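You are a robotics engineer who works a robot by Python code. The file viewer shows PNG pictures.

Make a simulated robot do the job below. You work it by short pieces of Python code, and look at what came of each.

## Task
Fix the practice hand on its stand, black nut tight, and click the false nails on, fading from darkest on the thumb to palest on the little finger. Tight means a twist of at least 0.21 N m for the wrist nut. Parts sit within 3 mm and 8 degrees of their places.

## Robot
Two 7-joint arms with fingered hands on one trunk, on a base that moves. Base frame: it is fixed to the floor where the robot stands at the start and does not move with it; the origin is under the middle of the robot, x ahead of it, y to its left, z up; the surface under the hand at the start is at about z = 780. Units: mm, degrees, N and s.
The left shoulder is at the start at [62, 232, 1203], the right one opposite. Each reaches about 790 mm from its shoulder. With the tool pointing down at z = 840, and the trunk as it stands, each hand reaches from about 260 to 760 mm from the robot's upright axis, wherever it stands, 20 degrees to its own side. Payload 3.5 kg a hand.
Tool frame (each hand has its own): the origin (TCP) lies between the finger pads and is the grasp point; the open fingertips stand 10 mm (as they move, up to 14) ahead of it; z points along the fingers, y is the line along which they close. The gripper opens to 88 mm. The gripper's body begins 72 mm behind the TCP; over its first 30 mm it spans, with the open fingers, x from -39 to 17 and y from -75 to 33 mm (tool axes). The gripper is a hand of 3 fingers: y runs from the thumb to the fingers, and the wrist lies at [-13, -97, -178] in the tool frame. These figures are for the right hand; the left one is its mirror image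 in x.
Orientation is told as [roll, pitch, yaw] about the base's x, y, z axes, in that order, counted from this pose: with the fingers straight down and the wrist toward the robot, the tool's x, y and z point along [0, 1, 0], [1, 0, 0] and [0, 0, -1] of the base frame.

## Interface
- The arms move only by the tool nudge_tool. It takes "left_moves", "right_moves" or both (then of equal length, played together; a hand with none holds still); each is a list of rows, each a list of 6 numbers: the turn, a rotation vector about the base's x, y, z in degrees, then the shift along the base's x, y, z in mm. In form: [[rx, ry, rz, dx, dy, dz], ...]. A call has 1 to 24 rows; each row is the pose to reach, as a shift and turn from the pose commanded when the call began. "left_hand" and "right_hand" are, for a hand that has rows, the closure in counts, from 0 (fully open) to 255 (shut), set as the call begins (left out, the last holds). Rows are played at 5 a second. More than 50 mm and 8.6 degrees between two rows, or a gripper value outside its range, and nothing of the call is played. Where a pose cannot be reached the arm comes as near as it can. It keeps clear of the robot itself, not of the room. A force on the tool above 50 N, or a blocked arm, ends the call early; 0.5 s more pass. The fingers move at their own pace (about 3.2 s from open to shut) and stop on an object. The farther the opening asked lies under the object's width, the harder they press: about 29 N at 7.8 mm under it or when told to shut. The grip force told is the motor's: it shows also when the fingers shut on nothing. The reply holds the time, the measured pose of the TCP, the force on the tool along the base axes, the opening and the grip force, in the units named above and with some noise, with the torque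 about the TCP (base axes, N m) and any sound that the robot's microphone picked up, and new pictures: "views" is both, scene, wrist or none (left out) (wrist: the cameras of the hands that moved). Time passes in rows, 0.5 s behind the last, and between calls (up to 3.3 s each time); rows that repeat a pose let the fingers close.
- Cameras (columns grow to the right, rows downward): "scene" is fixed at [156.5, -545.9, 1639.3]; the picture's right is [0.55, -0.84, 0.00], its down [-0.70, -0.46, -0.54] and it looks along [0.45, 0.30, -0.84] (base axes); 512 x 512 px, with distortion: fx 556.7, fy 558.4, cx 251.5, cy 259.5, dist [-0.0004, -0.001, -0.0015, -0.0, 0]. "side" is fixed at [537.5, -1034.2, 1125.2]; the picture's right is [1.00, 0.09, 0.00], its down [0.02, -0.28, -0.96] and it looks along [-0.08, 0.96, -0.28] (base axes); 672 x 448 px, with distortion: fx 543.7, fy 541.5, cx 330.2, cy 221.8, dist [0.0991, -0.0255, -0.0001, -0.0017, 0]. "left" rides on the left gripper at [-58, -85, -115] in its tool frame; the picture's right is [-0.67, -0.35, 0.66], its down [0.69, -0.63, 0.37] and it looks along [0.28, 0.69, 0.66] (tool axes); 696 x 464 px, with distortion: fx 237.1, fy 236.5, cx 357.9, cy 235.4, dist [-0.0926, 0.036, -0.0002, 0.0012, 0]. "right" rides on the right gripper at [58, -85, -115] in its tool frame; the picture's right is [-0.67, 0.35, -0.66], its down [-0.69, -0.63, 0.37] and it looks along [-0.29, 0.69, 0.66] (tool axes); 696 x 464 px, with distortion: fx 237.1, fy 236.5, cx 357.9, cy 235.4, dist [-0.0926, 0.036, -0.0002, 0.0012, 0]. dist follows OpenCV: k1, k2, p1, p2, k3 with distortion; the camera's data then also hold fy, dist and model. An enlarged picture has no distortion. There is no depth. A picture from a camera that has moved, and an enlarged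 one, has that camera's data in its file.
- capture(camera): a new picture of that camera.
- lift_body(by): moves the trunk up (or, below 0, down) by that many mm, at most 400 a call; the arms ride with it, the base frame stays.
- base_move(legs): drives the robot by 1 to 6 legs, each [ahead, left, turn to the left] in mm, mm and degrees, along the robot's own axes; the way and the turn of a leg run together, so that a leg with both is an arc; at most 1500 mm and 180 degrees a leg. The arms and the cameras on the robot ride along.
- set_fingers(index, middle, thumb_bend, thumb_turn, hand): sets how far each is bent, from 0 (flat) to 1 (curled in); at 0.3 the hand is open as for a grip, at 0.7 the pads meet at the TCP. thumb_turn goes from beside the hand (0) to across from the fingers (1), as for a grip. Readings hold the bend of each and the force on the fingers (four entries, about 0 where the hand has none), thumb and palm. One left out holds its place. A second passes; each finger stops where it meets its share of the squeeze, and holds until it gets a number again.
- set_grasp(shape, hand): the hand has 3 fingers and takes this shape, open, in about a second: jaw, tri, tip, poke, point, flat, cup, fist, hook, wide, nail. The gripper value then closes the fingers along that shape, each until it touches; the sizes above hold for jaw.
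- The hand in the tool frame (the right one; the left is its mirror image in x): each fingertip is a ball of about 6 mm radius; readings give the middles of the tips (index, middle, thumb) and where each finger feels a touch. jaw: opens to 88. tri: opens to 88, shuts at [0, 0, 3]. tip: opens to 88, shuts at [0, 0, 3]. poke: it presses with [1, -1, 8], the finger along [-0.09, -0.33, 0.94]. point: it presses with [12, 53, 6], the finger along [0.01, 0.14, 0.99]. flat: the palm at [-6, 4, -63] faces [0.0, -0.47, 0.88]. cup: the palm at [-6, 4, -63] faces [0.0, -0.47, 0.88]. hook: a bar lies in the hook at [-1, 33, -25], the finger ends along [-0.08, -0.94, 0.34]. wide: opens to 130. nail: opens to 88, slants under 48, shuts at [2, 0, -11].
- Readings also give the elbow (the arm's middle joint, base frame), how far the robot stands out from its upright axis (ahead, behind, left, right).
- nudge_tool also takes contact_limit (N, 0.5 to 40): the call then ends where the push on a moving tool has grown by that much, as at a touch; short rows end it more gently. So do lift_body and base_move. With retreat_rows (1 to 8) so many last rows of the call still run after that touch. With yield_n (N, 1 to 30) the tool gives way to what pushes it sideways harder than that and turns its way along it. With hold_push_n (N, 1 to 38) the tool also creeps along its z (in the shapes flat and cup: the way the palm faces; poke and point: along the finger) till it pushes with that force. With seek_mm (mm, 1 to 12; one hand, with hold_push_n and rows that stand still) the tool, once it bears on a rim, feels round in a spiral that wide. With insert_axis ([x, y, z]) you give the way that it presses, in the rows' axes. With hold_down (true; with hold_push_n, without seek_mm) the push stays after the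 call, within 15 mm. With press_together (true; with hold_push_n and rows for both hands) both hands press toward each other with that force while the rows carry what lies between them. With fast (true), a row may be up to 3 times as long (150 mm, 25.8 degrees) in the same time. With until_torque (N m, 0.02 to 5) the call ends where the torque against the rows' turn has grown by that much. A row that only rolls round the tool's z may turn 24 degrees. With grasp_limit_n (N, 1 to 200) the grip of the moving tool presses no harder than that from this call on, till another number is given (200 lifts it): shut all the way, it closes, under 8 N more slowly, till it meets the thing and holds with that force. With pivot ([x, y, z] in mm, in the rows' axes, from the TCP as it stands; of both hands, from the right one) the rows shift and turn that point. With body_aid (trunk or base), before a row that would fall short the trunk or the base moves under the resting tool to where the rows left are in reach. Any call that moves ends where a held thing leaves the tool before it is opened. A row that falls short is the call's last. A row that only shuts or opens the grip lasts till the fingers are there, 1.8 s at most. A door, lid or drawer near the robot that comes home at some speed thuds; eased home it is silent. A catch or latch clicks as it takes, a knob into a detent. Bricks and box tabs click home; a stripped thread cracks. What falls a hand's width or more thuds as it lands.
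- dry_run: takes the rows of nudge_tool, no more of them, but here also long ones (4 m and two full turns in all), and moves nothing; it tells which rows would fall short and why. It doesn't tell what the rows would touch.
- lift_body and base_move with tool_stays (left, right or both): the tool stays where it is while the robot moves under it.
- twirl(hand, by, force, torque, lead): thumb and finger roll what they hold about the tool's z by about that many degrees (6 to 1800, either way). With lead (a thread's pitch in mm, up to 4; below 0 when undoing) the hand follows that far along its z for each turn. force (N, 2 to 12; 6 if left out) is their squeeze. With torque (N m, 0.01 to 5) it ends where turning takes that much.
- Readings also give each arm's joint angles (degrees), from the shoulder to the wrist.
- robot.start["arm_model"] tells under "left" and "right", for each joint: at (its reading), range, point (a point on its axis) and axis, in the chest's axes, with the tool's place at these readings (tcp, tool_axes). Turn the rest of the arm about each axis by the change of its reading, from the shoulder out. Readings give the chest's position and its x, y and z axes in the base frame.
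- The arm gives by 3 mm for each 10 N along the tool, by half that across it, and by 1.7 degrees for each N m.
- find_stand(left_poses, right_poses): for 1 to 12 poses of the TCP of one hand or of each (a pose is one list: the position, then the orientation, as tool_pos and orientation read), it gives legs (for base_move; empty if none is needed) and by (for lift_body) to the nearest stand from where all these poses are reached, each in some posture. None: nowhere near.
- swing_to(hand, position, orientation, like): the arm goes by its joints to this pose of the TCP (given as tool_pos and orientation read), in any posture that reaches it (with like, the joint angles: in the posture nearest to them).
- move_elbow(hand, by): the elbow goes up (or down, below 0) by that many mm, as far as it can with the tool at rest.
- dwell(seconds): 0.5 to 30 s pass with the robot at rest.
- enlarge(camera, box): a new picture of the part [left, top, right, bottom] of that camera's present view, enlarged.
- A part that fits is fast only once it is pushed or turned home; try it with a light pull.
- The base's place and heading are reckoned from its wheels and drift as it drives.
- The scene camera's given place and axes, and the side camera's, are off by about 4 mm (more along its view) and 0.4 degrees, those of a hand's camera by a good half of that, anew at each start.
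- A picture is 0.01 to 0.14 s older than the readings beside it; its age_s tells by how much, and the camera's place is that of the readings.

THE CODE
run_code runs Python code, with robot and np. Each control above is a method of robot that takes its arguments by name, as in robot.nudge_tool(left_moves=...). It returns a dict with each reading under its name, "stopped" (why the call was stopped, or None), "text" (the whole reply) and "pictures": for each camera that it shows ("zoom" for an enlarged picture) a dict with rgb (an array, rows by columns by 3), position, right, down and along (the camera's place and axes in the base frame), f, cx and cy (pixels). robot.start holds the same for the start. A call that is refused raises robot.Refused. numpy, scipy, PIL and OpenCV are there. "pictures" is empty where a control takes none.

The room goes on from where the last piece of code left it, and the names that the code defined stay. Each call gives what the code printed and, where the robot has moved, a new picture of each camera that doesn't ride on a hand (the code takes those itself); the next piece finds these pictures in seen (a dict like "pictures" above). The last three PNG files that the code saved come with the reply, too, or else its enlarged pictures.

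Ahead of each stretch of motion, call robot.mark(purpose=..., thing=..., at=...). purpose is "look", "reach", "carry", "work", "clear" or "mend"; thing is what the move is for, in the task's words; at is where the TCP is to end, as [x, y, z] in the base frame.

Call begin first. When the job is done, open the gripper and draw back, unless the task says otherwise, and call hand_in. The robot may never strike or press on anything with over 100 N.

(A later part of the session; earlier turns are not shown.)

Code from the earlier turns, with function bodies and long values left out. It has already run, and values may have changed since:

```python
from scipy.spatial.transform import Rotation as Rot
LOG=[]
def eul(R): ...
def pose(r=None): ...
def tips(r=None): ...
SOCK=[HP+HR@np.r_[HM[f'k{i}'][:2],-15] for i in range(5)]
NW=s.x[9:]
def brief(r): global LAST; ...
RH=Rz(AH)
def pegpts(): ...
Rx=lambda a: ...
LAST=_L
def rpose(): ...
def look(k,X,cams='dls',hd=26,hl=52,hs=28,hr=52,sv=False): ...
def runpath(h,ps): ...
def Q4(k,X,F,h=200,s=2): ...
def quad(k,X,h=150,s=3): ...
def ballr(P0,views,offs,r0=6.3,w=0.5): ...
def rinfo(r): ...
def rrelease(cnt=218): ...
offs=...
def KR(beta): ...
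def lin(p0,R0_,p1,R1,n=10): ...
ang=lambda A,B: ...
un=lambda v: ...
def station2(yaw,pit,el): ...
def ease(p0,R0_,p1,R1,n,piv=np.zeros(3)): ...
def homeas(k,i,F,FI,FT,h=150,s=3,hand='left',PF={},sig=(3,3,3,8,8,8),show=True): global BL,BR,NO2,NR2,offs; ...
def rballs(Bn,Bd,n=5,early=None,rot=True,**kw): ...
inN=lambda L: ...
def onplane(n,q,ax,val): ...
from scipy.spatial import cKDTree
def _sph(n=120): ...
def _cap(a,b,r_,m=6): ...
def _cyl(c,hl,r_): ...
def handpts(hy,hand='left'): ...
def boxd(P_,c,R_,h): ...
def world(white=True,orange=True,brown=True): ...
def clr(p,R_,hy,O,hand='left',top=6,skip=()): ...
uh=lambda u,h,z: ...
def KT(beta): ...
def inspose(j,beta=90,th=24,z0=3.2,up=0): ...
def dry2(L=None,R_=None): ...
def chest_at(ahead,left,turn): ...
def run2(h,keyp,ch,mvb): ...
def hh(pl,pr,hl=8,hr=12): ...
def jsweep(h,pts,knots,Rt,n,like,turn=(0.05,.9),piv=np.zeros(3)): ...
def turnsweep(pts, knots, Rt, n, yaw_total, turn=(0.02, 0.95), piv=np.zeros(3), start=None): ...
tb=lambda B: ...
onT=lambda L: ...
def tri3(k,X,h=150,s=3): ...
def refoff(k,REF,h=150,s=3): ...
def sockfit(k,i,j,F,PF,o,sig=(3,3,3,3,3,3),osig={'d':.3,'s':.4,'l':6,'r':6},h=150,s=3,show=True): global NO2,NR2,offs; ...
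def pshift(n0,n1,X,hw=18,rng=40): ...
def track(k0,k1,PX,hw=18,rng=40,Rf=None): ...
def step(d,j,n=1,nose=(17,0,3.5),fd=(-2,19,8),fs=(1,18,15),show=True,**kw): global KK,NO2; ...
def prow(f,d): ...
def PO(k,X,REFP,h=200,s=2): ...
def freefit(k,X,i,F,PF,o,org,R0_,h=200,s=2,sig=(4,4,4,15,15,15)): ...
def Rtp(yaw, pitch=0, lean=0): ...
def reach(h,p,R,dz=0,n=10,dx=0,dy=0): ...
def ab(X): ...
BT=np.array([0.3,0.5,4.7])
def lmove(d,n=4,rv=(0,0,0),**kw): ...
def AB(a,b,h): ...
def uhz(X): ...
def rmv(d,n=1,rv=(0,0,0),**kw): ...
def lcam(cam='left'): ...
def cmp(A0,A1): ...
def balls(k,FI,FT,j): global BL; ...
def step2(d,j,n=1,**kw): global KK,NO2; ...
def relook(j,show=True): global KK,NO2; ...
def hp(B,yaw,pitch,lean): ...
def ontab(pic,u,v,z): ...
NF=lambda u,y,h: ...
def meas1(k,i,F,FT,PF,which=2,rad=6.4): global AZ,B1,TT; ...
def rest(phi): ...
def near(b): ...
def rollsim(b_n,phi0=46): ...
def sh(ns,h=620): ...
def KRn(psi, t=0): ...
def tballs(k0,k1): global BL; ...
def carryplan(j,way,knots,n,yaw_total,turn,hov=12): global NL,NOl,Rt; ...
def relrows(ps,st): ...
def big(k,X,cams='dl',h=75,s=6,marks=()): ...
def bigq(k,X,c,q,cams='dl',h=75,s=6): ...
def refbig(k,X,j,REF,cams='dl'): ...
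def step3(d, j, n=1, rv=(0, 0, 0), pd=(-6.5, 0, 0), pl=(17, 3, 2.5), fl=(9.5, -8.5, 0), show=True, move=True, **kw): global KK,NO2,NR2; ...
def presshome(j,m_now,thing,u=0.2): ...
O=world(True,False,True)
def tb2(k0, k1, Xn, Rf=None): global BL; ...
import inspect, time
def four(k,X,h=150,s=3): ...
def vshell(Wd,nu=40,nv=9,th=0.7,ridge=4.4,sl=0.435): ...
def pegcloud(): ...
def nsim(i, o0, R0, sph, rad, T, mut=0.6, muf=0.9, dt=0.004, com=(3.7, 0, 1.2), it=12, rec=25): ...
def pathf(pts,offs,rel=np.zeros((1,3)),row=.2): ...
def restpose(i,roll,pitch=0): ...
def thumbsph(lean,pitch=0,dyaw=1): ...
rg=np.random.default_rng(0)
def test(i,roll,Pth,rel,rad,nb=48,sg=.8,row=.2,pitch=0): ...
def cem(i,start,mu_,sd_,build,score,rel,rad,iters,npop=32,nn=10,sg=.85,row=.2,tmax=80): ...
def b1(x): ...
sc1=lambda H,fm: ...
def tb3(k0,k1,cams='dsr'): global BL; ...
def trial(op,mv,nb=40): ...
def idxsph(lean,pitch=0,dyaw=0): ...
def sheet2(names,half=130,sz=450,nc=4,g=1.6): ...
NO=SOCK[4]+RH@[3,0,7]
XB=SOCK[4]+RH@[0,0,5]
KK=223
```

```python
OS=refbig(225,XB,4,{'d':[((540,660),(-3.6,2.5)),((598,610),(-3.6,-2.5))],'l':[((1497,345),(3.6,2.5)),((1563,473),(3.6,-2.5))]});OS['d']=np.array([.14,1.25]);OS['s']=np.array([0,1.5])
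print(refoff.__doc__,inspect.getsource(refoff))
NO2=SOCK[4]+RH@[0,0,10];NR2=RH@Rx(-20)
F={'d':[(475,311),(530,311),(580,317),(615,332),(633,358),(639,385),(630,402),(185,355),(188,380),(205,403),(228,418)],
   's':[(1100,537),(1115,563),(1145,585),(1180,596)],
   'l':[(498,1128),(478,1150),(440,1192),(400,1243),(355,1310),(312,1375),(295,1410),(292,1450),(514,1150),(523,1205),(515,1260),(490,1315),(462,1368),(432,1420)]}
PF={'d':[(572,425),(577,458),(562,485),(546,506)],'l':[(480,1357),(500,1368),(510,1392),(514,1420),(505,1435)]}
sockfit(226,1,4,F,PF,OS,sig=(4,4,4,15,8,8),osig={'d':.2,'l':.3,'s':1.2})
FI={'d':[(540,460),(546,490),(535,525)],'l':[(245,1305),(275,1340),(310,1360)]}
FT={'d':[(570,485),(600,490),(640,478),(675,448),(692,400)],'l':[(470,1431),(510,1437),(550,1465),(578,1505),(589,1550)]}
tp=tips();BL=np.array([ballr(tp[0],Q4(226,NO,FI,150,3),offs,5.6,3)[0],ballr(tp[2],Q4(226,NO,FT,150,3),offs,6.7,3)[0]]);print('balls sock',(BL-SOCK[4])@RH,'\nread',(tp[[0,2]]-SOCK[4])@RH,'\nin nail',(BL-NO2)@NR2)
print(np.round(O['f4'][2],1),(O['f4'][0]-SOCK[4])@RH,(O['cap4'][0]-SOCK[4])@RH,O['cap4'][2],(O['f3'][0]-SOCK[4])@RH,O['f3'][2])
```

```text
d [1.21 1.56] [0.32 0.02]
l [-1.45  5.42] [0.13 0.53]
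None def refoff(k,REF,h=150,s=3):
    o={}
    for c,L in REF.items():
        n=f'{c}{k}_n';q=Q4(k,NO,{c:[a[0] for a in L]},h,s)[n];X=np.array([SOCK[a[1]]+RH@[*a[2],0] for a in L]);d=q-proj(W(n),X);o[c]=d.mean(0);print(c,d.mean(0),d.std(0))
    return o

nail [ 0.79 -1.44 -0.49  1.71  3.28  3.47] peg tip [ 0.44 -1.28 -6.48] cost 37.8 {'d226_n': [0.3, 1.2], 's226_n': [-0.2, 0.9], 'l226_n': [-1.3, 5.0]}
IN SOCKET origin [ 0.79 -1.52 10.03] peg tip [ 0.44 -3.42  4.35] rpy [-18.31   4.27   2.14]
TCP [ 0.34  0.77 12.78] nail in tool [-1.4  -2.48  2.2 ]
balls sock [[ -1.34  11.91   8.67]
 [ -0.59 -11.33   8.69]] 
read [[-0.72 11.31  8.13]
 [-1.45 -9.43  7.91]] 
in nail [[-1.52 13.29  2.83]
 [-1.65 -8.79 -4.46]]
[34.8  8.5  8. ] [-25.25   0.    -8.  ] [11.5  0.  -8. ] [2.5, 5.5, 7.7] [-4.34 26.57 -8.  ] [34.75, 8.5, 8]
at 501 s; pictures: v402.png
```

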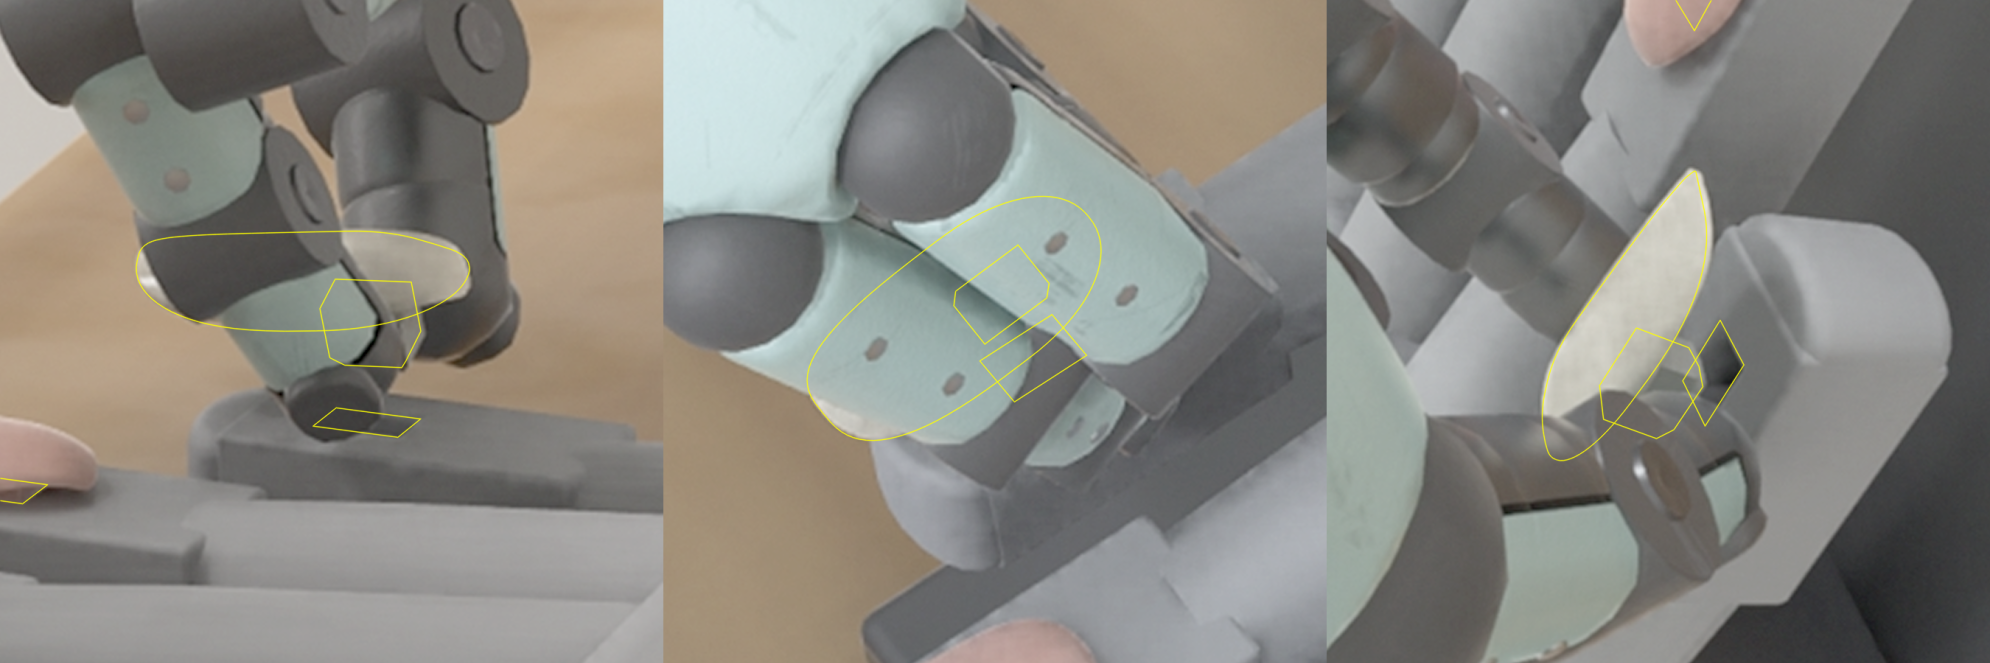

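```python
from scipy.spatial import ConvexHull
def envsdf(p,hw):
    # finger top z=0, |y|<hw, x<9.5 (cap to 13 for |y|<5), hole 7.2 x 5 x 7
    x,y,z=p[...,0],p[...,1],p[...,2]
    q=np.stack([x-11.,np.abs(y)-hw,z],-1);box=np.linalg.norm(np.maximum(q,0),axis=-1)+np.minimum(q.max(-1),0)
    dh=np.minimum(np.minimum(3.6-np.abs(x),2.5-np.abs(y)),z+4.6)
    return np.where((dh>0)&(box>0),np.hypot(dh,box),np.maximum(box,dh))
def ssim(i,o0,R0,sph,rad,T,hw=8.5,mut=.6,muf=.8,dt=.003,com=(3.7,0,1.2),it=10,rec=33):
    B=len(o0);com=np.array(com);S_=vshell(NW[i],22,5);PG_=pegpts()[4:];boss=np.array([[a*4.3,b*3.2,0] for a in(1,-1) for b in(1,-1)]);S_=np.r_[S_,boss]
    gr=[PG_[(np.sign(PG_[:,0])==a)&(np.sign(PG_[:,1])==b)]-com for a in(1,-1) for b in(1,-1)]
    gr+=[S_[(S_[:,0]>=a0)&(S_[:,0]<a1)&(S_[:,1]*b>=0)]-com for a0,a1 in((-99,2),(2,9),(9,99)) for b in(1,-1)]
    EQ=np.unique(ConvexHull(pegpts()-com).equations.round(5),axis=0);EQ=EQ[EQ[:,2]<.9]
    ed=[np.c_[np.linspace(0,3.6,13)*a,np.full(13,2.5*b),np.zeros(13)] for a in(1,-1) for b in(1,-1)]+[np.c_[np.full(17,3.6*a),np.linspace(-2.5,2.5,17),np.zeros(17)] for a in(1,-1)]
    bs=np.array([[x,y,0] for x in np.linspace(-4.3,4.3,30) for y in(-3.2,3.2)])
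    cl=[vshell(NW[i],110,61,th=1.0,ridge=4.6)-com,np.r_[pegcloud(),bs]-com];tr_=[cKDTree(c) for c in cl]
    R=np.array(R0,float).copy();x=np.array(o0,float)+R@com;V=np.zeros((B,6));Ii=1/np.array([14.,48,50]);mut=np.broadcast_to(mut,B);muf=np.broadcast_to(muf,B);ns=len(rad)
    n0=len(gr)+len(ed);lam=np.zeros((n0+2*ns,B,3));ar=np.arange(B);H=[];fmax=np.zeros(B);E3=np.eye(3)*.01
    for st in range(int(T/dt)):
        t=st*dt;V[:,2]-=9810*dt;V[:,3:]*=0.99;V[x[:,2]<-14]=0;Iw=np.einsum('bij,j,bkj->bik',R,Ii,R);C=[]
        for j,g in enumerate(gr):
            P_=g@R.transpose(0,2,1)+x[:,None];d=envsdf(P_,hw);k=d.argmin(1);gap=d[ar,k]
            if gap.min()>1.2: lam[j]=0;continue
            c=P_[ar,k];n=envsdf(c[:,None]+E3,hw)-envsdf(c[:,None]-E3,hw)+[0,0,1e-9];C.append((j,c-x,n/np.linalg.norm(n,axis=1)[:,None],gap,0,mut,.02))
        for j,g in enumerate(ed):
            j+=len(gr);D_=((g-x[:,None])@R)@EQ[:,:3].T+EQ[:,3];d=D_.max(2);k=d.argmin(1);gap=d[ar,k]
            if gap.min()>1.2: lam[j]=0;continue
            n=-np.einsum('bij,bj->bi',R,EQ[D_[ar,k].argmax(1),:3]);ax=0 if j-len(gr)<4 else 1;m=np.abs(n[:,ax])>.8;n[:,ax]=0;n[:,2]+=1e-6
            C.append((j,g[k]-x,n/np.linalg.norm(n,axis=1)[:,None],np.where(m,5,gap),0,mut,.02))
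        s0=sph(t);sv=(sph(t+dt)-s0)/dt
        for a in range(ns):
            l=np.einsum('bji,bj->bi',R,s0[:,a]-x)
            for b in range(2):
                j=n0+2*a+b;d,k=tr_[b].query(l,distance_upper_bound=rad[a]+1.2);ok=np.isfinite(d)
                if not ok.any(): lam[j]=0;continue
                k=np.where(ok,k,0);rr=np.einsum('bij,bj->bi',R,cl[b][k]);n=x+rr-s0[:,a];d=np.linalg.norm(n,axis=1);C.append((j,rr,n/d[:,None],np.where(ok,d-rad[a],50),sv[:,a],muf,.2))
        D=[]
        for j,rr,n,gap,vs,mu,reg in C:
            K=np.zeros((B,3,3));K[:,0,1],K[:,0,2],K[:,1,2]=rr[:,2],-rr[:,1],rr[:,0];K-=K.transpose(0,2,1)
            J=np.concatenate([np.broadcast_to(np.eye(3),(B,3,3)),K],2);MJ=np.concatenate([np.broadcast_to(np.eye(3),(B,3,3)),Iw@K.transpose(0,2,1)],1);A=J@MJ
            an=np.einsum('bi,bij,bj->b',n,A,n);at_=np.trace(A,axis1=1,axis2=2)-an-1
            lam[j]*=(gap<.5)[:,None]*.9;V+=(MJ@lam[j][...,None])[...,0];D.append((j,J,MJ,n,gap,vs,mu,reg,an,at_))
        for _ in range(it):
            for j,J,MJ,n,gap,vs,mu,reg,an,at_ in D:
                u=(J@V[...,None])[...,0]-vs;un=(u*n).sum(1);ln=(lam[j]*n).sum(1);l2=np.maximum(0,ln-(un+np.where(gap>0,gap,.3*gap)/dt+reg*ln)/(an+reg))
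                lt=lam[j]-ln[:,None]*n-.8*(u-un[:,None]*n)/at_[:,None];m=np.linalg.norm(lt,axis=1)+1e-9;new=l2[:,None]*n+lt*np.minimum(1,mu*l2/m)[:,None]
                V+=(MJ@(new-lam[j])[...,None])[...,0];lam[j]=new
        fmax=np.maximum(fmax,np.linalg.norm(lam[n0:].sum(0),axis=1)/dt*1e-6)
        x+=V[:,:3]*dt;R=Rot.from_rotvec(V[:,3:]*dt).as_matrix()@R
        if st%rec==rec-1: H.append(np.c_[x-R@com,Rot.from_matrix(R).as_euler('xyz',degrees=True)])
    return np.array(H),fmax
def outcome(h):
    return np.where(h[:,2]<-5,'fell',np.where((h[:,2]<4.3)&(np.abs(h[:,3])<25)&(np.abs(h[:,1])<3),'in','top'))
def release(dv,dw,rot,op,nb=40,mv=None,sg=.4):
    Rr=Rx(rot);m=np.array([-.55,.15,8.25]);Rh=RH.T@pose(LAST)[1];e=rg.normal(0,sg,(nb,3))*[1,1,.5];asym=rg.normal(0,.6,nb);sh_=np.array([-.3,dv,dw])
    o0=m+sh_+Rr@(np.array([.7,-1.1,10.1])-m)+e;R0=np.tile(Rr@Rot.from_euler('xyz',[-18.5,4,2],degrees=True).as_matrix(),(nb,1,1))
    ci=Rr@Rh@np.array([0,np.sin(.52),-np.cos(.52)]);ct=Rr@Rh@np.array([0,-np.sin(.42),-np.cos(.42)]);y=Rr[:,1];mv=np.array([[0,0,0]]+(mv or [[0,0,0]]),float);e2=rg.normal(0,.7,(nb,3))
    def f(t):
        a=np.clip((t-.05)/(op/14),0,1);k=np.clip((t-.55)/.2,0,len(mv)-1.0001);c=m+sh_+e+mv[int(k)]+(mv[int(k)+1]-mv[int(k)])*(k-int(k))+e2*min(k,1)*(len(mv)>2)
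        I=c+y*(10.45+(op+asym)*a)[:,None];T_=c-y*(10.45+(op-asym)*a)[:,None];return np.stack([I,I+3*ci,T_,T_+3*ct],1)
    return ssim(1,o0,R0,f,[5.7,5.7,6.4,6.4],.5+.2*len(mv),mut=rg.uniform(.3,.9,nb),muf=rg.uniform(.5,1,nb))[0]
t0=time.time()
for dv,dw,rot,op in ((1,-1,0,2.5),(2.5,-1,0,2.5),(1,-1,0,4),(2.5,-1,0,4),(0,1,12,2.5),(1.5,1,12,2.5),(0,3,25,2.5),(-1.5,3,25,2.5),(0,5,38,3),(-2,5,38,3)):
    H=release(dv,dw,rot,op);oc=outcome(H[-1]);print(dv,dw,rot,op,dict(zip(*np.unique(oc,return_counts=True))),np.median(H[-1][oc=='top'],0).round(1),round(time.time()-t0))
```

```text
1 -1 0 2.5 {np.str_('top'): np.int64(40)} [ -0.2   1.7   4.8 -42.4   9.4  -5.9] 3
2.5 -1 0 2.5 {np.str_('in'): np.int64(1), np.str_('top'): np.int64(39)} [ -0.1   1.7   4.9 -37.8  11.8  -1.9] 6
1 -1 0 4 {np.str_('top'): np.int64(40)} [ -0.8   1.9   4.6 -49.4   5.5  -6.6] 9
2.5 -1 0 4 {np.str_('in'): np.int64(3), np.str_('top'): np.int64(37)} [ -0.3   1.5   4.9 -37.4  12.7  -2. ] 12
0 1 12 2.5 {np.str_('in'): np.int64(3), np.str_('top'): np.int64(37)} [  1.8  -1.1   6.  -13.7  34.6  -2.7] 16
1.5 1 12 2.5 {np.str_('in'): np.int64(2), np.str_('top'): np.int64(38)} [ -0.    1.7   4.8 -39.7  11.1  -6.7] 19
0 3 25 2.5 {np.str_('in'): np.int64(4), np.str_('top'): np.int64(36)} [  1.8  -0.2   5.6 -16.2  33.7  -9.4] 22
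-1.5 3 25 2.5 {np.str_('in'): np.int64(1), np.str_('top'): np.int64(39)} [ 2.2 -2.   6.  -7.3 39.5 -5.7] 26
0 5 38 3 {np.str_('in'): np.int64(1), np.str_('top'): np.int64(39)} [ 3.1 -0.7  5.8 -8.1 41.6 -6.3] 29
-2 5 38 3 {np.str_('top'): np.int64(40)} [  3.2  -1.9   5.9 -10.   43.1 -10.9] 31
at 501 s; pictures: none, as the robot has not moved
```

```python
t0=time.time()
for mv in ([[0,-2,0],[0,-4,0],[0,-5,0]],[[0,-2,1],[0,-4,2],[0,-5,2.5]],[[0,-2,-1],[0,-4,0],[0,-5,1.5]],[[0,-2,0],[0,-4,1],[0,-5,3],[0,-5,5]],[[0,-2,0],[0,-4.5,1],[0,-6,3],[0,-7,5]],[[3,-2,0],[3,-4.5,1],[3,-6,3],[3,-7,5]],[[2,-2,2],[2,-5,3],[2,-7,4],[2,-8,6]],[[1,1,6],[2,8,9],[2,10,6],[2,9,3],[2,9,1.5]]):
    H=release(2,-1,0,4,mv=mv);oc=outcome(H[-1]);print(mv,dict(zip(*np.unique(oc.tolist(),return_counts=True))),np.median(H[-1][oc=='top'],0).round(1),round(time.time()-t0))
H=release(2,-1,0,4,sg=.8,nb=60);print(H[-1][np.argsort(H[-1][:,1])].round(1))
```

```text
[[0, -2, 0], [0, -4, 0], [0, -5, 0]] {np.str_('in'): np.int64(1), np.str_('top'): np.int64(39)} [ -0.1   1.5   4.8 -44.3   8.6  -1.3] 4
[[0, -2, 1], [0, -4, 2], [0, -5, 2.5]] {np.str_('in'): np.int64(2), np.str_('top'): np.int64(38)} [ -0.3   1.6   4.8 -40.5  11.   -3.2] 9
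[[0, -2, -1], [0, -4, 0], [0, -5, 1.5]] {np.str_('top'): np.int64(40)} [ -0.2   1.5   4.9 -37.8  12.6  -2.7] 13
[[0, -2, 0], [0, -4, 1], [0, -5, 3], [0, -5, 5]] {np.str_('in'): np.int64(2), np.str_('top'): np.int64(38)} [ -0.1   1.7   4.8 -39.8  10.8  -4.2] 19
[[0, -2, 0], [0, -4.5, 1], [0, -6, 3], [0, -7, 5]] {np.str_('in'): np.int64(3), np.str_('top'): np.int64(37)} [ -0.3   1.6   4.9 -39.9  11.1  -2.8] 24
[[3, -2, 0], [3, -4.5, 1], [3, -6, 3], [3, -7, 5]] {np.str_('in'): np.int64(2), np.str_('top'): np.int64(38)} [ -0.2   1.6   4.8 -39.6  11.3  -3.3] 29
[[2, -2, 2], [2, -5, 3], [2, -7, 4], [2, -8, 6]] {np.str_('in'): np.int64(1), np.str_('top'): np.int64(39)} [ -0.3   1.7   4.7 -42.9   9.   -2.8] 34
[[1, 1, 6], [2, 8, 9], [2, 10, 6], [2, 9, 3], [2, 9, 1.5]] {np.str_('fell'): np.int64(10), np.str_('in'): np.int64(25), np.str_('top'): np.int64(5)} [ -0.5   2.7   2.  -43.7   3.6   0. ] 40
[[  4.   -3.1   6.1  14.4  48.2  18.5]
 [  3.3  -2.8   6.    8.8  45.5  14. ]
 [  3.5  -1.9   5.9   4.7  47.3   6.7]
 [  4.5  -1.6   6.2   9.7  52.2  12.4]
 [  3.4  -1.2   5.8   4.6  46.8   6.6]
 [  3.7  -1.2   5.8   4.6  46.9   9. ]
 [  0.7   0.3   1.9  -8.4  12.1   0.7]
 [  0.7   0.4   1.9  -5.8  14.7  -1.8]
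 [  0.6   0.6   1.8 -13.6   8.8   0.2]
 [  0.8   0.7   4.7 -13.1  23.9   4.9]
 [ -0.7   1.4   5.  -38.9  12.2  -2.4]
 [ -0.7   1.4   5.  -38.3  12.7  -5.5]
 [ -0.6   1.4   5.  -37.   13.2  -2. ]
 [ -0.6   1.5   5.  -38.   12.7  -4.1]
 [ -0.9   1.5   5.  -38.1  12.5  -2.8]
 [ -0.3   1.5   4.9 -34.4  14.4  -1.5]
 [ -0.1   1.5   5.  -33.7  14.8  -3. ]
 [ -0.5   1.5   5.  -36.6  13.4  -3.2]
 [ -0.5   1.5   4.9 -38.2  12.5  -3.6]
 [ -0.3   1.5   4.9 -35.1  14.   -2.3]
 [ -0.6   1.5   4.8 -41.9  10.2  -3.7]
 [ -0.1   1.5   4.8 -39.4  11.4  -3.9]
 [ -0.    1.6   4.8 -39.3  11.5  -4.5]
 [ -0.1   1.6   4.9 -38.2  12.1  -2.2]
 [ -0.5   1.6   4.8 -42.4   9.9  -4.6]
 [ -0.4   1.6   4.9 -41.2  10.6  -3.6]
 [ -0.1   1.6   4.9 -34.6  14.   -0.7]
 [ -0.3   1.6   4.9 -40.6  10.9  -6.5]
 [ -0.1   1.6   4.8 -40.4  10.5  -2.3]
 [ -0.2   1.6   4.7 -42.3   9.2  -1.6]
 [ -0.2   1.7   4.7 -44.2   8.7  -6.1]
 [ -0.2   1.7   4.5 -43.6   7.6   2.6]
 [ -0.1   1.7   4.7 -43.    9.2  -5.5]
 [ -0.4   1.7   4.7 -46.    7.5  -6. ]
 [ -1.1   1.7   4.5 -54.9   1.2  -7.3]
 [  0.4   1.8   4.8 -33.7  14.8  -6.1]
 [  0.1   1.8   4.6 -41.7   9.1  -3.8]
 [  0.    1.8   4.5 -44.3   7.5  -4.3]
 [  0.3   1.8   4.8 -33.7  14.4  -2.6]
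 [  0.1   1.8   4.5 -43.2   7.6  -1.3]
 [  0.2   1.9   4.4 -45.9   6.   -5. ]
 [ -0.8   1.9   4.6 -50.3   4.9  -7.9]
 [ -0.5   1.9   4.6 -48.8   5.7  -6.1]
 [ -0.8   1.9   4.6 -49.3   5.4  -6.7]
 [ -0.8   1.9   4.7 -47.9   6.5  -6.1]
 [  0.2   1.9   4.4 -45.5   6.3  -6. ]
 [  0.3   2.    4.4 -40.7   8.5  -2.4]
 [ -1.7   2.2   4.6 -52.7   3.1  -7.1]
 [ -2.6   2.2   4.6 -52.9   3.1  -6.2]
 [ -1.7   2.2   4.6 -52.5   3.4  -9.1]
 [  0.5   2.2   4.4 -37.3  10.1  -6.5]
 [ -1.3   2.2   4.7 -48.3   6.4  -4.6]
 [ -0.    2.3   3.8 -47.3   0.6  -6.7]
 [  0.3   2.3   3.6 -44.6   0.9   0.9]
 [ -1.    2.4   4.5 -52.4   3.1  -7.8]
 [ -1.4   2.5   4.6 -51.6   3.8  -7.3]
 [ -1.6   2.6   4.6 -52.3   3.4  -5.2]
 [  0.4   2.7   3.5 -43.5   0.7  -5.9]
 [ -1.4   2.9   4.7 -48.    6.6  -3.8]
 [ -2.4   2.9   4.5 -54.    1.9 -10.6]]
at 501 s; pictures: none, as the robot has not moved
```

```python
p,R=pose(LAST);m_w=SOCK[4]+RH@np.array([-.55,.15,8.25]);NO2=SOCK[4]+RH@np.array([.7,-1.1,10.1]);NLc=R.T@NR2;NOc=(NO2-m_w)@R
def reltab(lean,pitch,h,op=5,nb=40):
    Rh=Rtp(90,pitch,lean);yb=Rh@(R.T@RH[:,1]);m=np.array([0,0,h]);asym=rg.normal(0,.7,nb);e=rg.normal(0,.4,(nb,3))
    ci=Rh@np.array([0,np.sin(.52),-np.cos(.52)]);ct=Rh@np.array([0,-np.sin(.42),-np.cos(.42)])
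    def f(t):
        a=np.clip((t-.05)/(op/14),0,1);I=m+e+yb*(10.45+(op+asym)*a)[:,None];T_=m+e-yb*(10.45+(op-asym)*a)[:,None];return np.stack([I,I+3*ci,T_,T_+3*ct],1)
    H,_=nsim(1,m+e+Rh@NOc,np.tile(Rh@NLc,(nb,1,1)),f,[5.7,5.7,6.4,6.4],.9,mut=rg.uniform(.35,.9,nb),muf=rg.uniform(.5,1,nb),dt=.002,rec=50);return H[-1]
for lean,pitch,h in ((-50,-3,9),(-50,-13,11),(-50,-22,12.5),(-35,-3,9.8),(-50,5,8.5),(-35,5,9)):
    h_=reltab(lean,pitch,h);print(lean,pitch,h,np.unique(h_[:,3].round(-1),return_counts=True),np.median(h_,0).round(1))
Rk=Rtp(-158,-2.4,-48);err=np.array([-1.5,2,-0.8]);goal=np.array([420,-575,776.8+10.3])-err
ps=turnsweep([p+R@BT+[0,-4,22],np.array([478,-270,888.]),np.array([442,-420,868.]),goal+[2,40,20],goal],[0,.11,.3,.56,.83,1],Rk,20,-48,turn=(0.12,.93),piv=BT,start=(p,R))
for p_,R_ in ps: print(p_.round(0),clr(p_,R_,10.5,O,top=2))
print(hh(ps,[rpose()]*len(ps),11,9));print(runpath('left',ps),dry2(ps))
```

```text
-50 -3 9 (array([-60., -50.]), array([24, 16])) [ -0.   -1.2   4.5 -55.    0.8  10.7]
-50 -13 11 (array([-60., -50.]), array([20, 20])) [ -0.3  -0.4   4.5 -55.    0.9  12.3]
-50 -22 12.5 (array([-60., -50.]), array([28, 12])) [ -0.6   0.2   4.5 -55.1   0.7  12.2]
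-35 -3 9.8 (array([-60., -50.]), array([26, 14])) [ -0.2   1.1   4.5 -55.    0.8   0.1]
-50 5 8.5 (array([-60., -50.]), array([25, 15])) [ -0.1  -1.1   4.5 -55.    0.8   7.1]
-35 5 9 (array([-60., -50.]), array([21, 19])) [ -0.3   0.8   4.5 -55.    0.9  -0.5]
[ 495. -191.  867.] [(9.7, 'tnail', 'f4'), (11.5, 't0', 'f4')]
[ 495. -193.  876.] [(17.6, 'tnail', 'f4'), (20.0, 't0', 'f4')]
[ 495. -196.  882.] [(23.0, 'tnail', 'phand'), (23.2, 'tnail', 'f4')]
[ 492. -208.  886.] [(23.9, 'tnail', 'phand'), (26.5, 't0', 'phand')]
[ 486. -230.  890.] [(25.5, 'tnail', 'phand'), (28.0, 't0', 'phand')]
[ 479. -256.  892.] [(26.3, 'tnail', 'phand'), (28.6, 't0', 'phand')]
[ 473. -283.  892.] [(25.1, 'tnail', 'phand'), (27.2, 't0', 'phand')]
[ 465. -314.  889.] [(30.8, 'tnail', 'phand'), (32.5, 'tnail', 'cap0')]
[ 456. -349.  884.] [(39.8, 'tnail', 'f0'), (41.4, 'tnail', 'cap0')]
[ 447. -385.  878.] [(62.8, 'tj', 'f0'), (64.5, 'tj', 'cap0')]
[ 441. -416.  872.] [(60.9, 'cam', 'red'), (66.7, 'cam', 'cap1')]
[ 436. -444.  863.] [(54.2, 'cam', 'red'), (58.4, 'cam', 'f1')]
[ 431. -471.  849.] [(52.2, 'cam', 'red'), (54.8, 'cam', 'f1')]
[ 427. -495.  834.] [(43.9, 'tnail', 'table'), (45.6, 'cam', 'cap0')]
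[ 424. -516.  821.] [(30.8, 'tnail', 'table'), (32.8, 't0', 'table')]
[ 422. -533.  811.] [(21.1, 'tnail', 'table'), (23.0, 't0', 'table')]
[ 422. -547.  804.] [(14.4, 'tnail', 'table'), (16.2, 't0', 'table')]
[ 421. -558.  798.] [(8.8, 'tnail', 'table'), (10.5, 't0', 'table')]
[ 421. -567.  794.] [(4.4, 'tnail', 'table'), (6.1, 't0', 'table')]
[ 421. -573.  791.] [(1.2, 'tnail', 'table'), (2.9, 't0', 'table')]
[346, 345, 342, 330, 309, 284, 258, 228, 195, 162, 134, 111, 90, 74, 65, 62, 60, 59, 56, 52]
err 0 minmg 15 endmg 31 zw 915 q [  70.    8. -106.   51.   -8.   36.   -4.] elb [ 392. -210. 1095.] wr [ 469. -420.  915.] every row is in reach
at 501 s; pictures: scene, side
```

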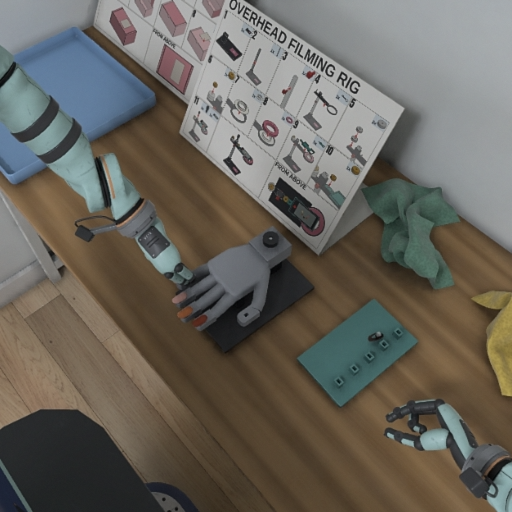

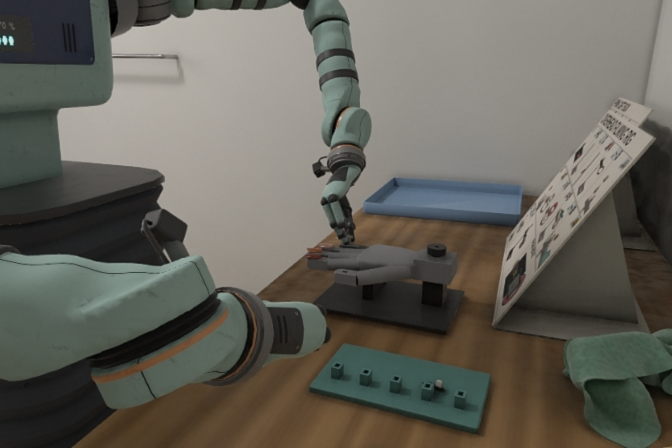

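```python
import inspect
p_now,R_now=pose(LAST)
print(p_now,p,eul(R_now),eul(R))
for p_,R_ in ps: print((p_+R_@BT).round(1),np.round(eul(R_),1))
print(LAST['text'])
print(NO,NO2,Rot.from_matrix(NR2).as_euler('xyz',degrees=True),BL)
look(227,NO,'dls',hd=24,hs=28,hl=60)
big(227,SOCK[4]+RH@[2,0,8],'dl',120,4)
```

```text
[ 494.8 -190.3  858.3] [ 494.8 -190.3  858.3] [  20.7   -4.5 -110.2] [  20.7   -4.5 -110.2]
[ 496.3 -192.3  863.1] [  20.7   -4.5 -110.2]
[ 496.3 -194.   871.7] [  20.7   -4.5 -110.2]
[ 496.2 -197.1  877.4] [  20.8   -4.5 -110.4]
[ 493.4 -209.5  881.8] [  22.4   -4.4 -113.3]
[ 487.8 -231.3  885.5] [  24.1   -4.2 -116.3]
[ 481.  -257.9  887.7] [  25.9   -4.1 -119.4]
[ 474.4 -284.6  887.6] [  27.8   -4.  -122.7]
[ 466.3 -316.5  885.1] [  29.7   -3.8 -126. ]
[ 457.4 -351.8  880.6] [  31.6   -3.7 -129.4]
[ 448.9 -387.   874.8] [  33.5   -3.5 -132.8]
[ 442.2 -418.7  868.3] [  35.4   -3.4 -136.1]
[ 437.  -446.9  859. ] [  37.4   -3.2 -139.5]
[ 432.2 -473.9  845.7] [  39.3   -3.1 -142.8]
[ 428.2 -498.4  831.1] [  41.1   -2.9 -146. ]
[ 425.2 -519.6  817.9] [  42.9   -2.8 -149.1]
[ 423.5 -536.6  808.1] [  44.6   -2.7 -152.1]
[ 422.7 -550.3  801.2] [  46.2   -2.5 -154.9]
[ 422.  -561.5  795.6] [  47.7   -2.4 -157.5]
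[ 421.6 -570.4  791.1] [  48.    -2.4 -158. ]
[ 421.5 -577.   787.9] [  48.    -2.4 -158. ]
t: 501.5
left_tool_pos: [494.8, -190.3, 858.3]
left_orientation: [20.7, -4.5, -110.2]
left_wrist_force: [0.0, -0.8, 0.6]
left_ft_torque: [-0.01, -0.03, 0.0]
left_finger_gap: 12.0
left_gripper_force: 1.4
left_shape: tip
left_bend: [0.67, 0.94, 0.64, 1.0]
left_finger forces: [0.1, 0.0, 0.1, 0.0, 0.1, 0.0]
left_fingertips: [[-1.0, 10.1, 3.1], [6.1, -3.1, -41.6], [-0.5, -10.6, 1.8]]
left_joint angles: [88.0, 69.1, -133.8, 105.4, 33.4, 21.7, -5.3]
left_elbow: [400.2, 52.5, 1271.6]
right_tool_pos: [448.9, -581.2, 885.5]
right_orientation: [56.0, 4.8, 19.2]
right_wrist_force: [0.3, 0.0, -0.6]
right_ft_torque: [-0.01, -0.01, 0.01]
right_finger_gap: 7.1
right_gripper_force: 0.1
right_shape: tip
right_bend: [0.67, 0.93, 0.68, 1.0]
right_finger forces: [0.0, 0.1, 0.0, 0.0, 0.1, 0.1]
right_fingertips: [[1.0, 7.5, 3.0], [-7.0, -2.5, -40.1], [0.1, -11.0, 1.9]]
right_joint angles: [34.6, 41.3, -35.0, 72.8, 132.0, -72.6, 9.6]
right_elbow: [130.3, -770.5, 1042.7]
left joints allow a turn about the tool's z of: [200.0, -20.0]
trunk travel left (down, up): [-302.0, 152.0]
robot x, y, heading: [37.0, -320.5, -15.2]
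stands out: [537.0, 257.0, 534.0, 482.0]
chest position: [30.0, -317.7, 1226.9]
chest axes: [[0.9631, -0.2608, -0.0657], [0.2614, 0.9652, -0.0002], [0.0634, -0.017, 0.9978]]
[ 491.45 -187.53  851.3 ] [ 493.98 -187.2   854.4 ] [-18.31   4.27 163.94] [[ 491.86 -200.21  852.97]
 [ 498.41 -177.89  852.99]]
at 501 s; pictures: v403.png
```

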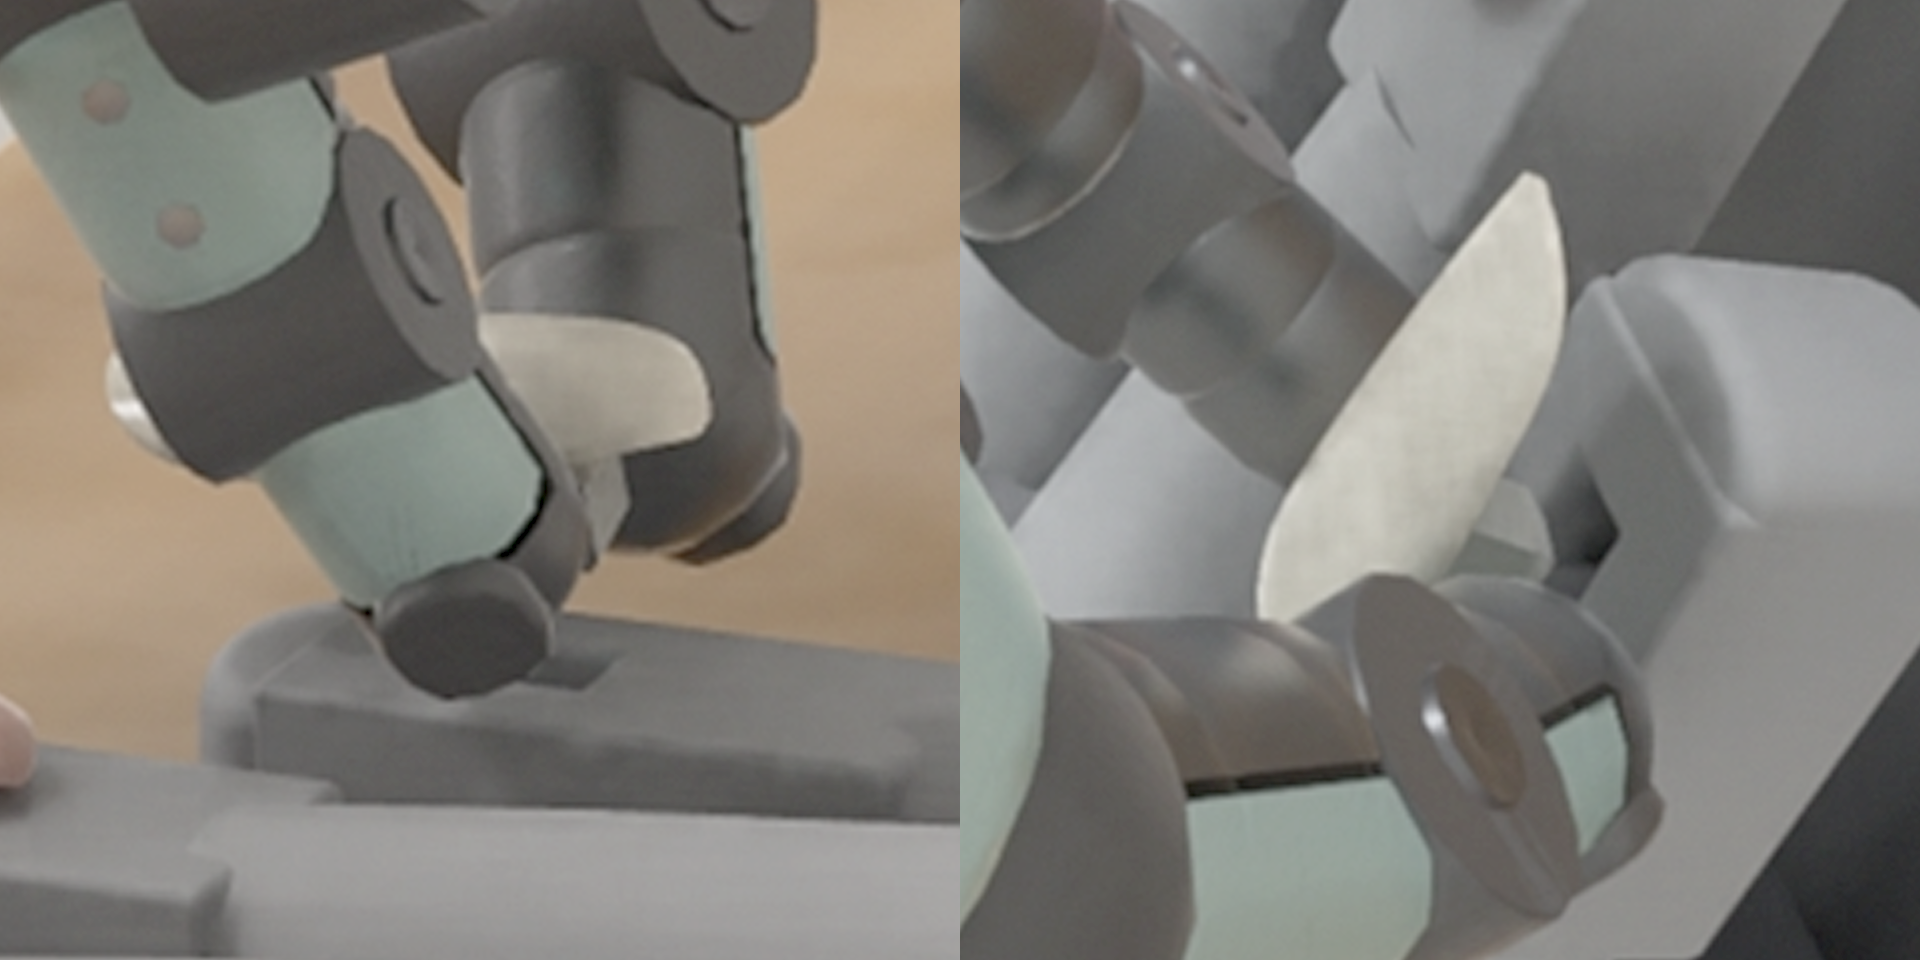

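```python
robot.mark(purpose='mend',thing='white false nail',at=ps[-1][0].round(1).tolist())
r=robot.nudge_tool(left_moves=relrows(ps,(p,R)),left_hand=234,grasp_limit_n=1.6);brief(r)
p1,R1=pose(LAST);NO2=p1+R1@R.T@(NO2-p);NR2=R1@R.T@NR2;BL=p1+(BL-p)@R@R1.T
OFF0={'d':(0.5,1.4),'s':(2.3,-1.0),'l':(-10,10),'r':(-12,-36.5)};TT=776.8
NO=NO2.copy();print(NO,Rot.from_matrix(NR2).as_euler('xyz',degrees=True))
look(228,NO,'dlsr');four(228,NO)
```

```text
t: 502.4 | tool_pos: [495.5, -192.7, 878.1] | orientation: [20.8, -4.5, -110.2] | wrist_force: [-0.2, -0.4, -0.5] | ft_torque: [0.02, 0.05, -0.03] | finger_gap: 7.2 | gripper_force: 0.0 | finger forces: [0.1, 0.0, 0.0, 0.0, 0.0, 0.0] | fingertips: [[-1.3, 9.2, 3.0], [6.8, -2.7, -40.1], [-0.5, -9.9, 1.9]] | joint angles: [93.0, 71.3, -135.6, 108.8, 30.3, 20.7, -0.3] | stopped in row 3 (left hand): the held thing left the tool; the commanded pose is now the measured one
[ 494.69 -189.61  874.2 ] [-18.3    4.37 163.95]
at 503 s; pictures: scene, side, v404.png
```

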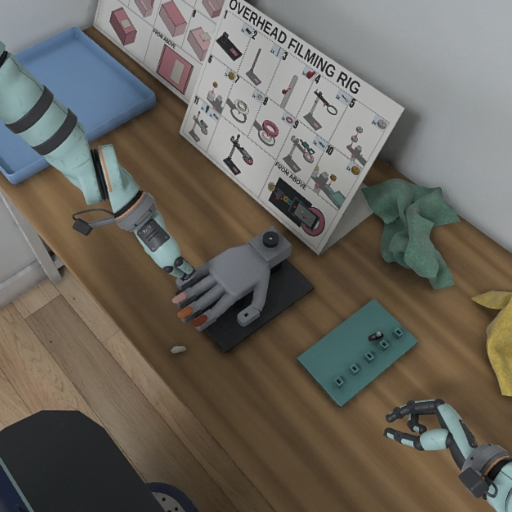

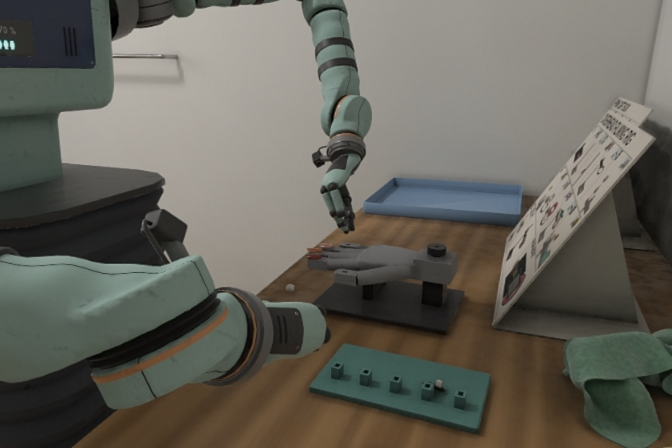

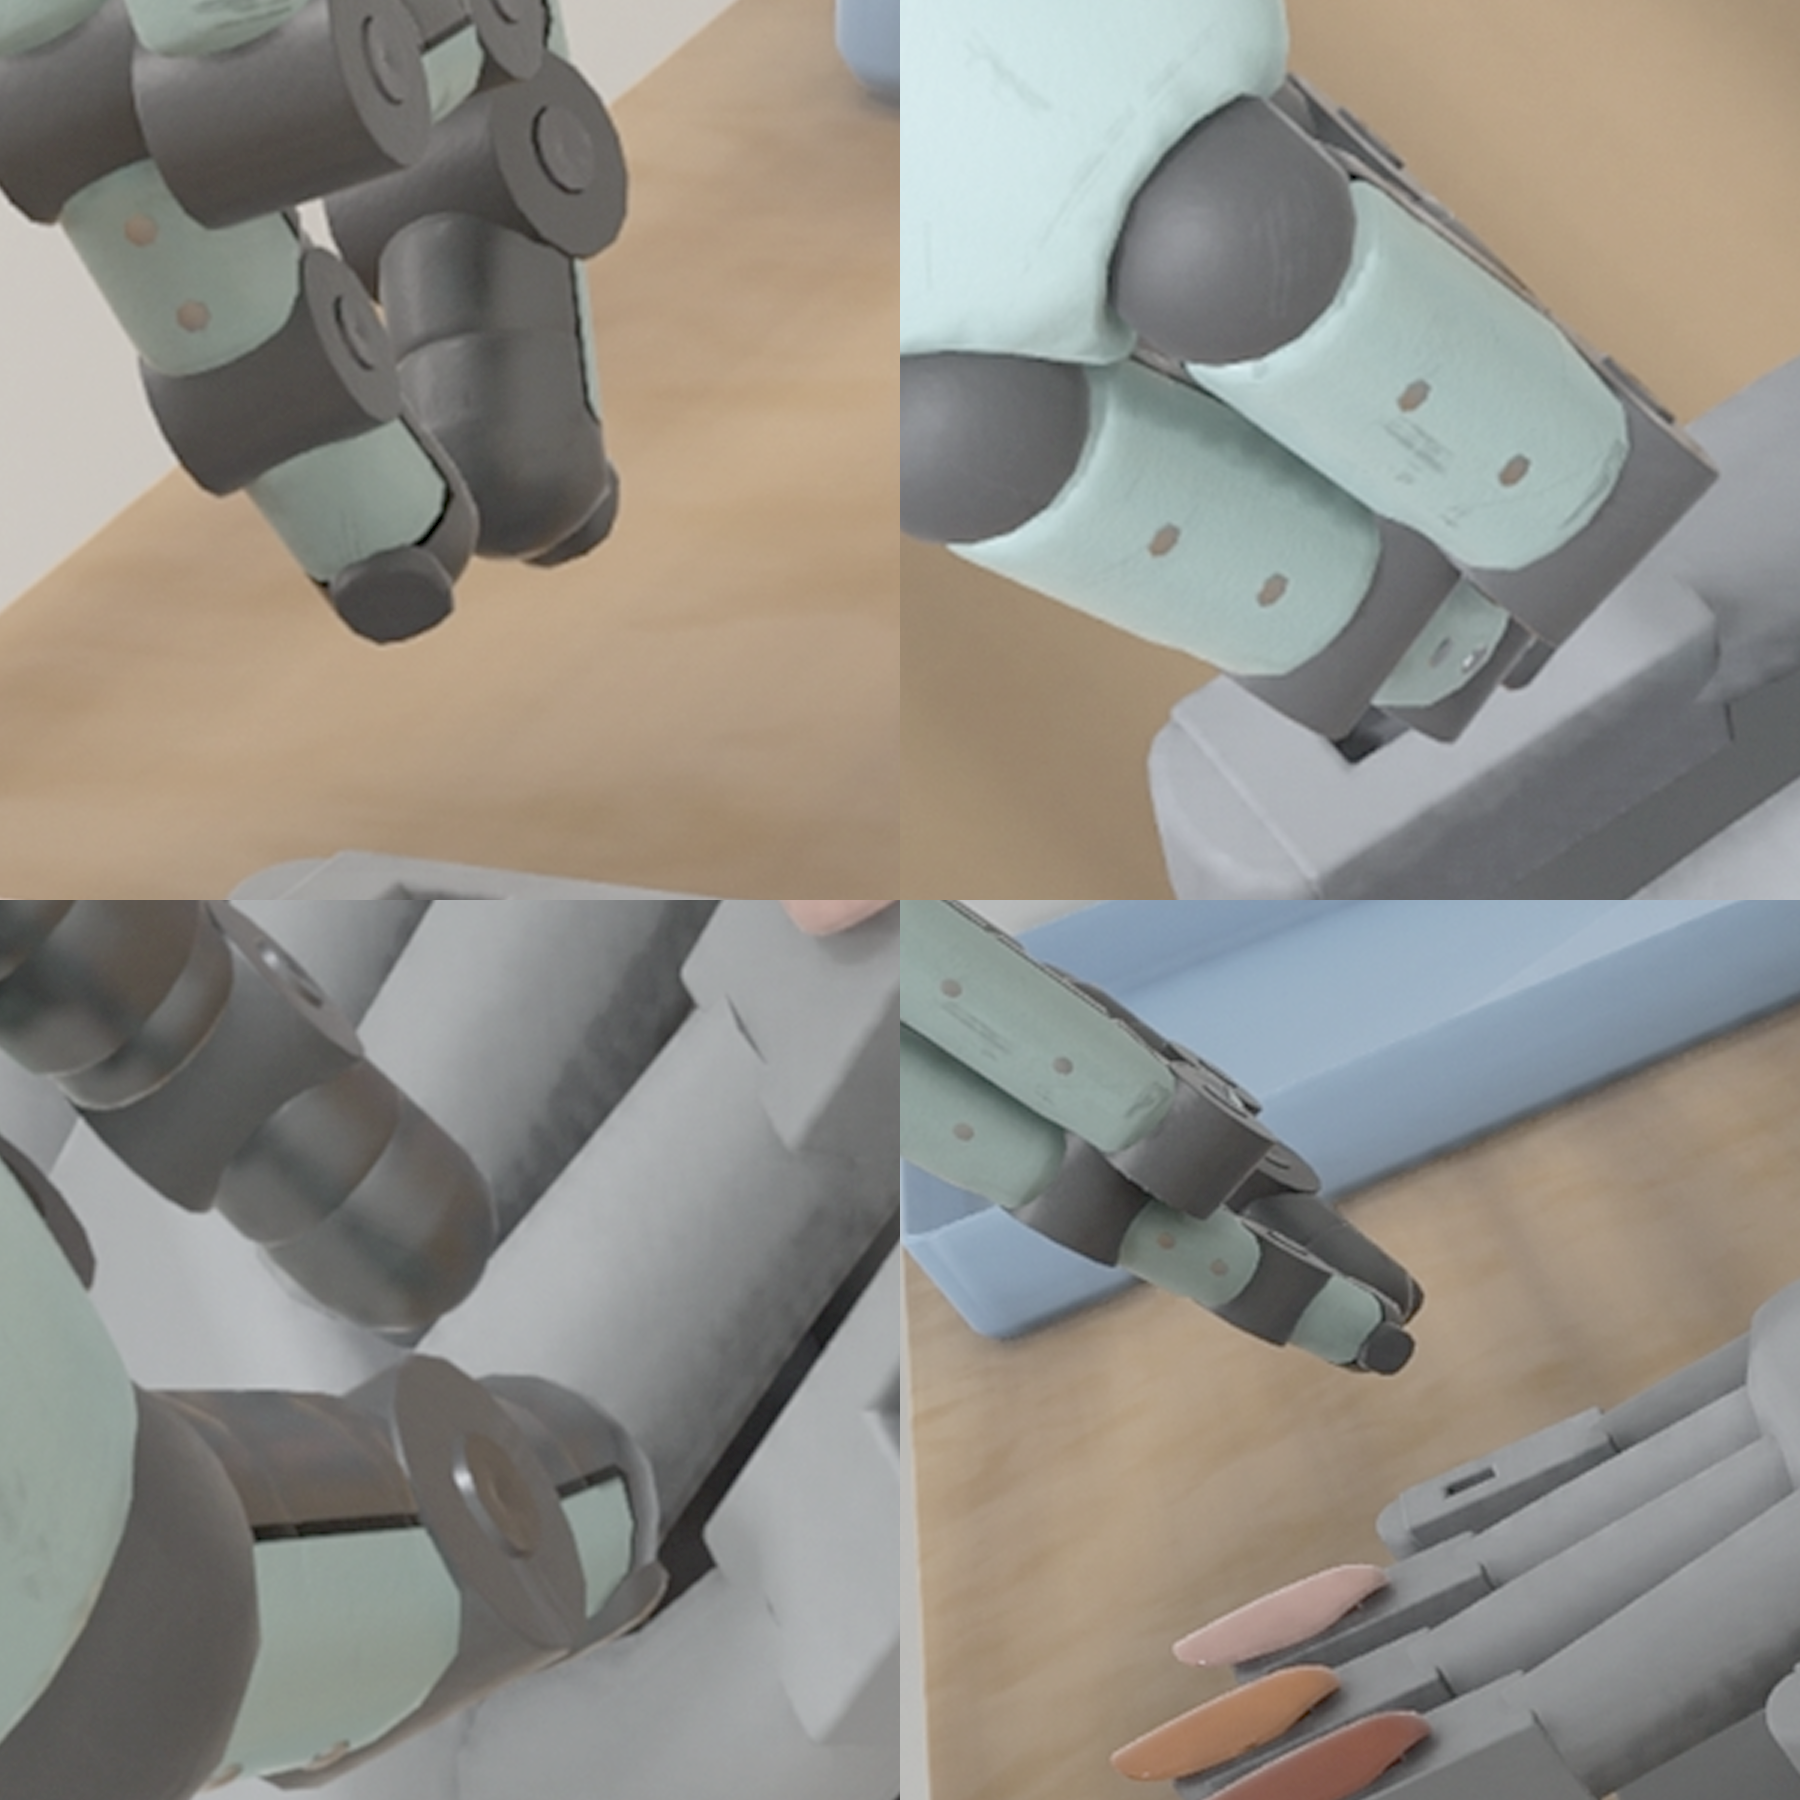

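```python
def ray(c,u,v):
    d=np.array(c['along'])+np.array(c['right'])*(u-c['cx'])/c['f']+np.array(c['down'])*(v-c['cy'])/c['f'];return np.array(c['position']),d
o_,d_=ray(seen['scene'],178,349);NO=o_+d_*(781-o_[2])/d_[2];print(NO)
look(229,NO,'dlsr');four(229,NO)
```

```text
[ 403.91 -238.45  781.  ]
at 503 s; pictures: v405.png
```

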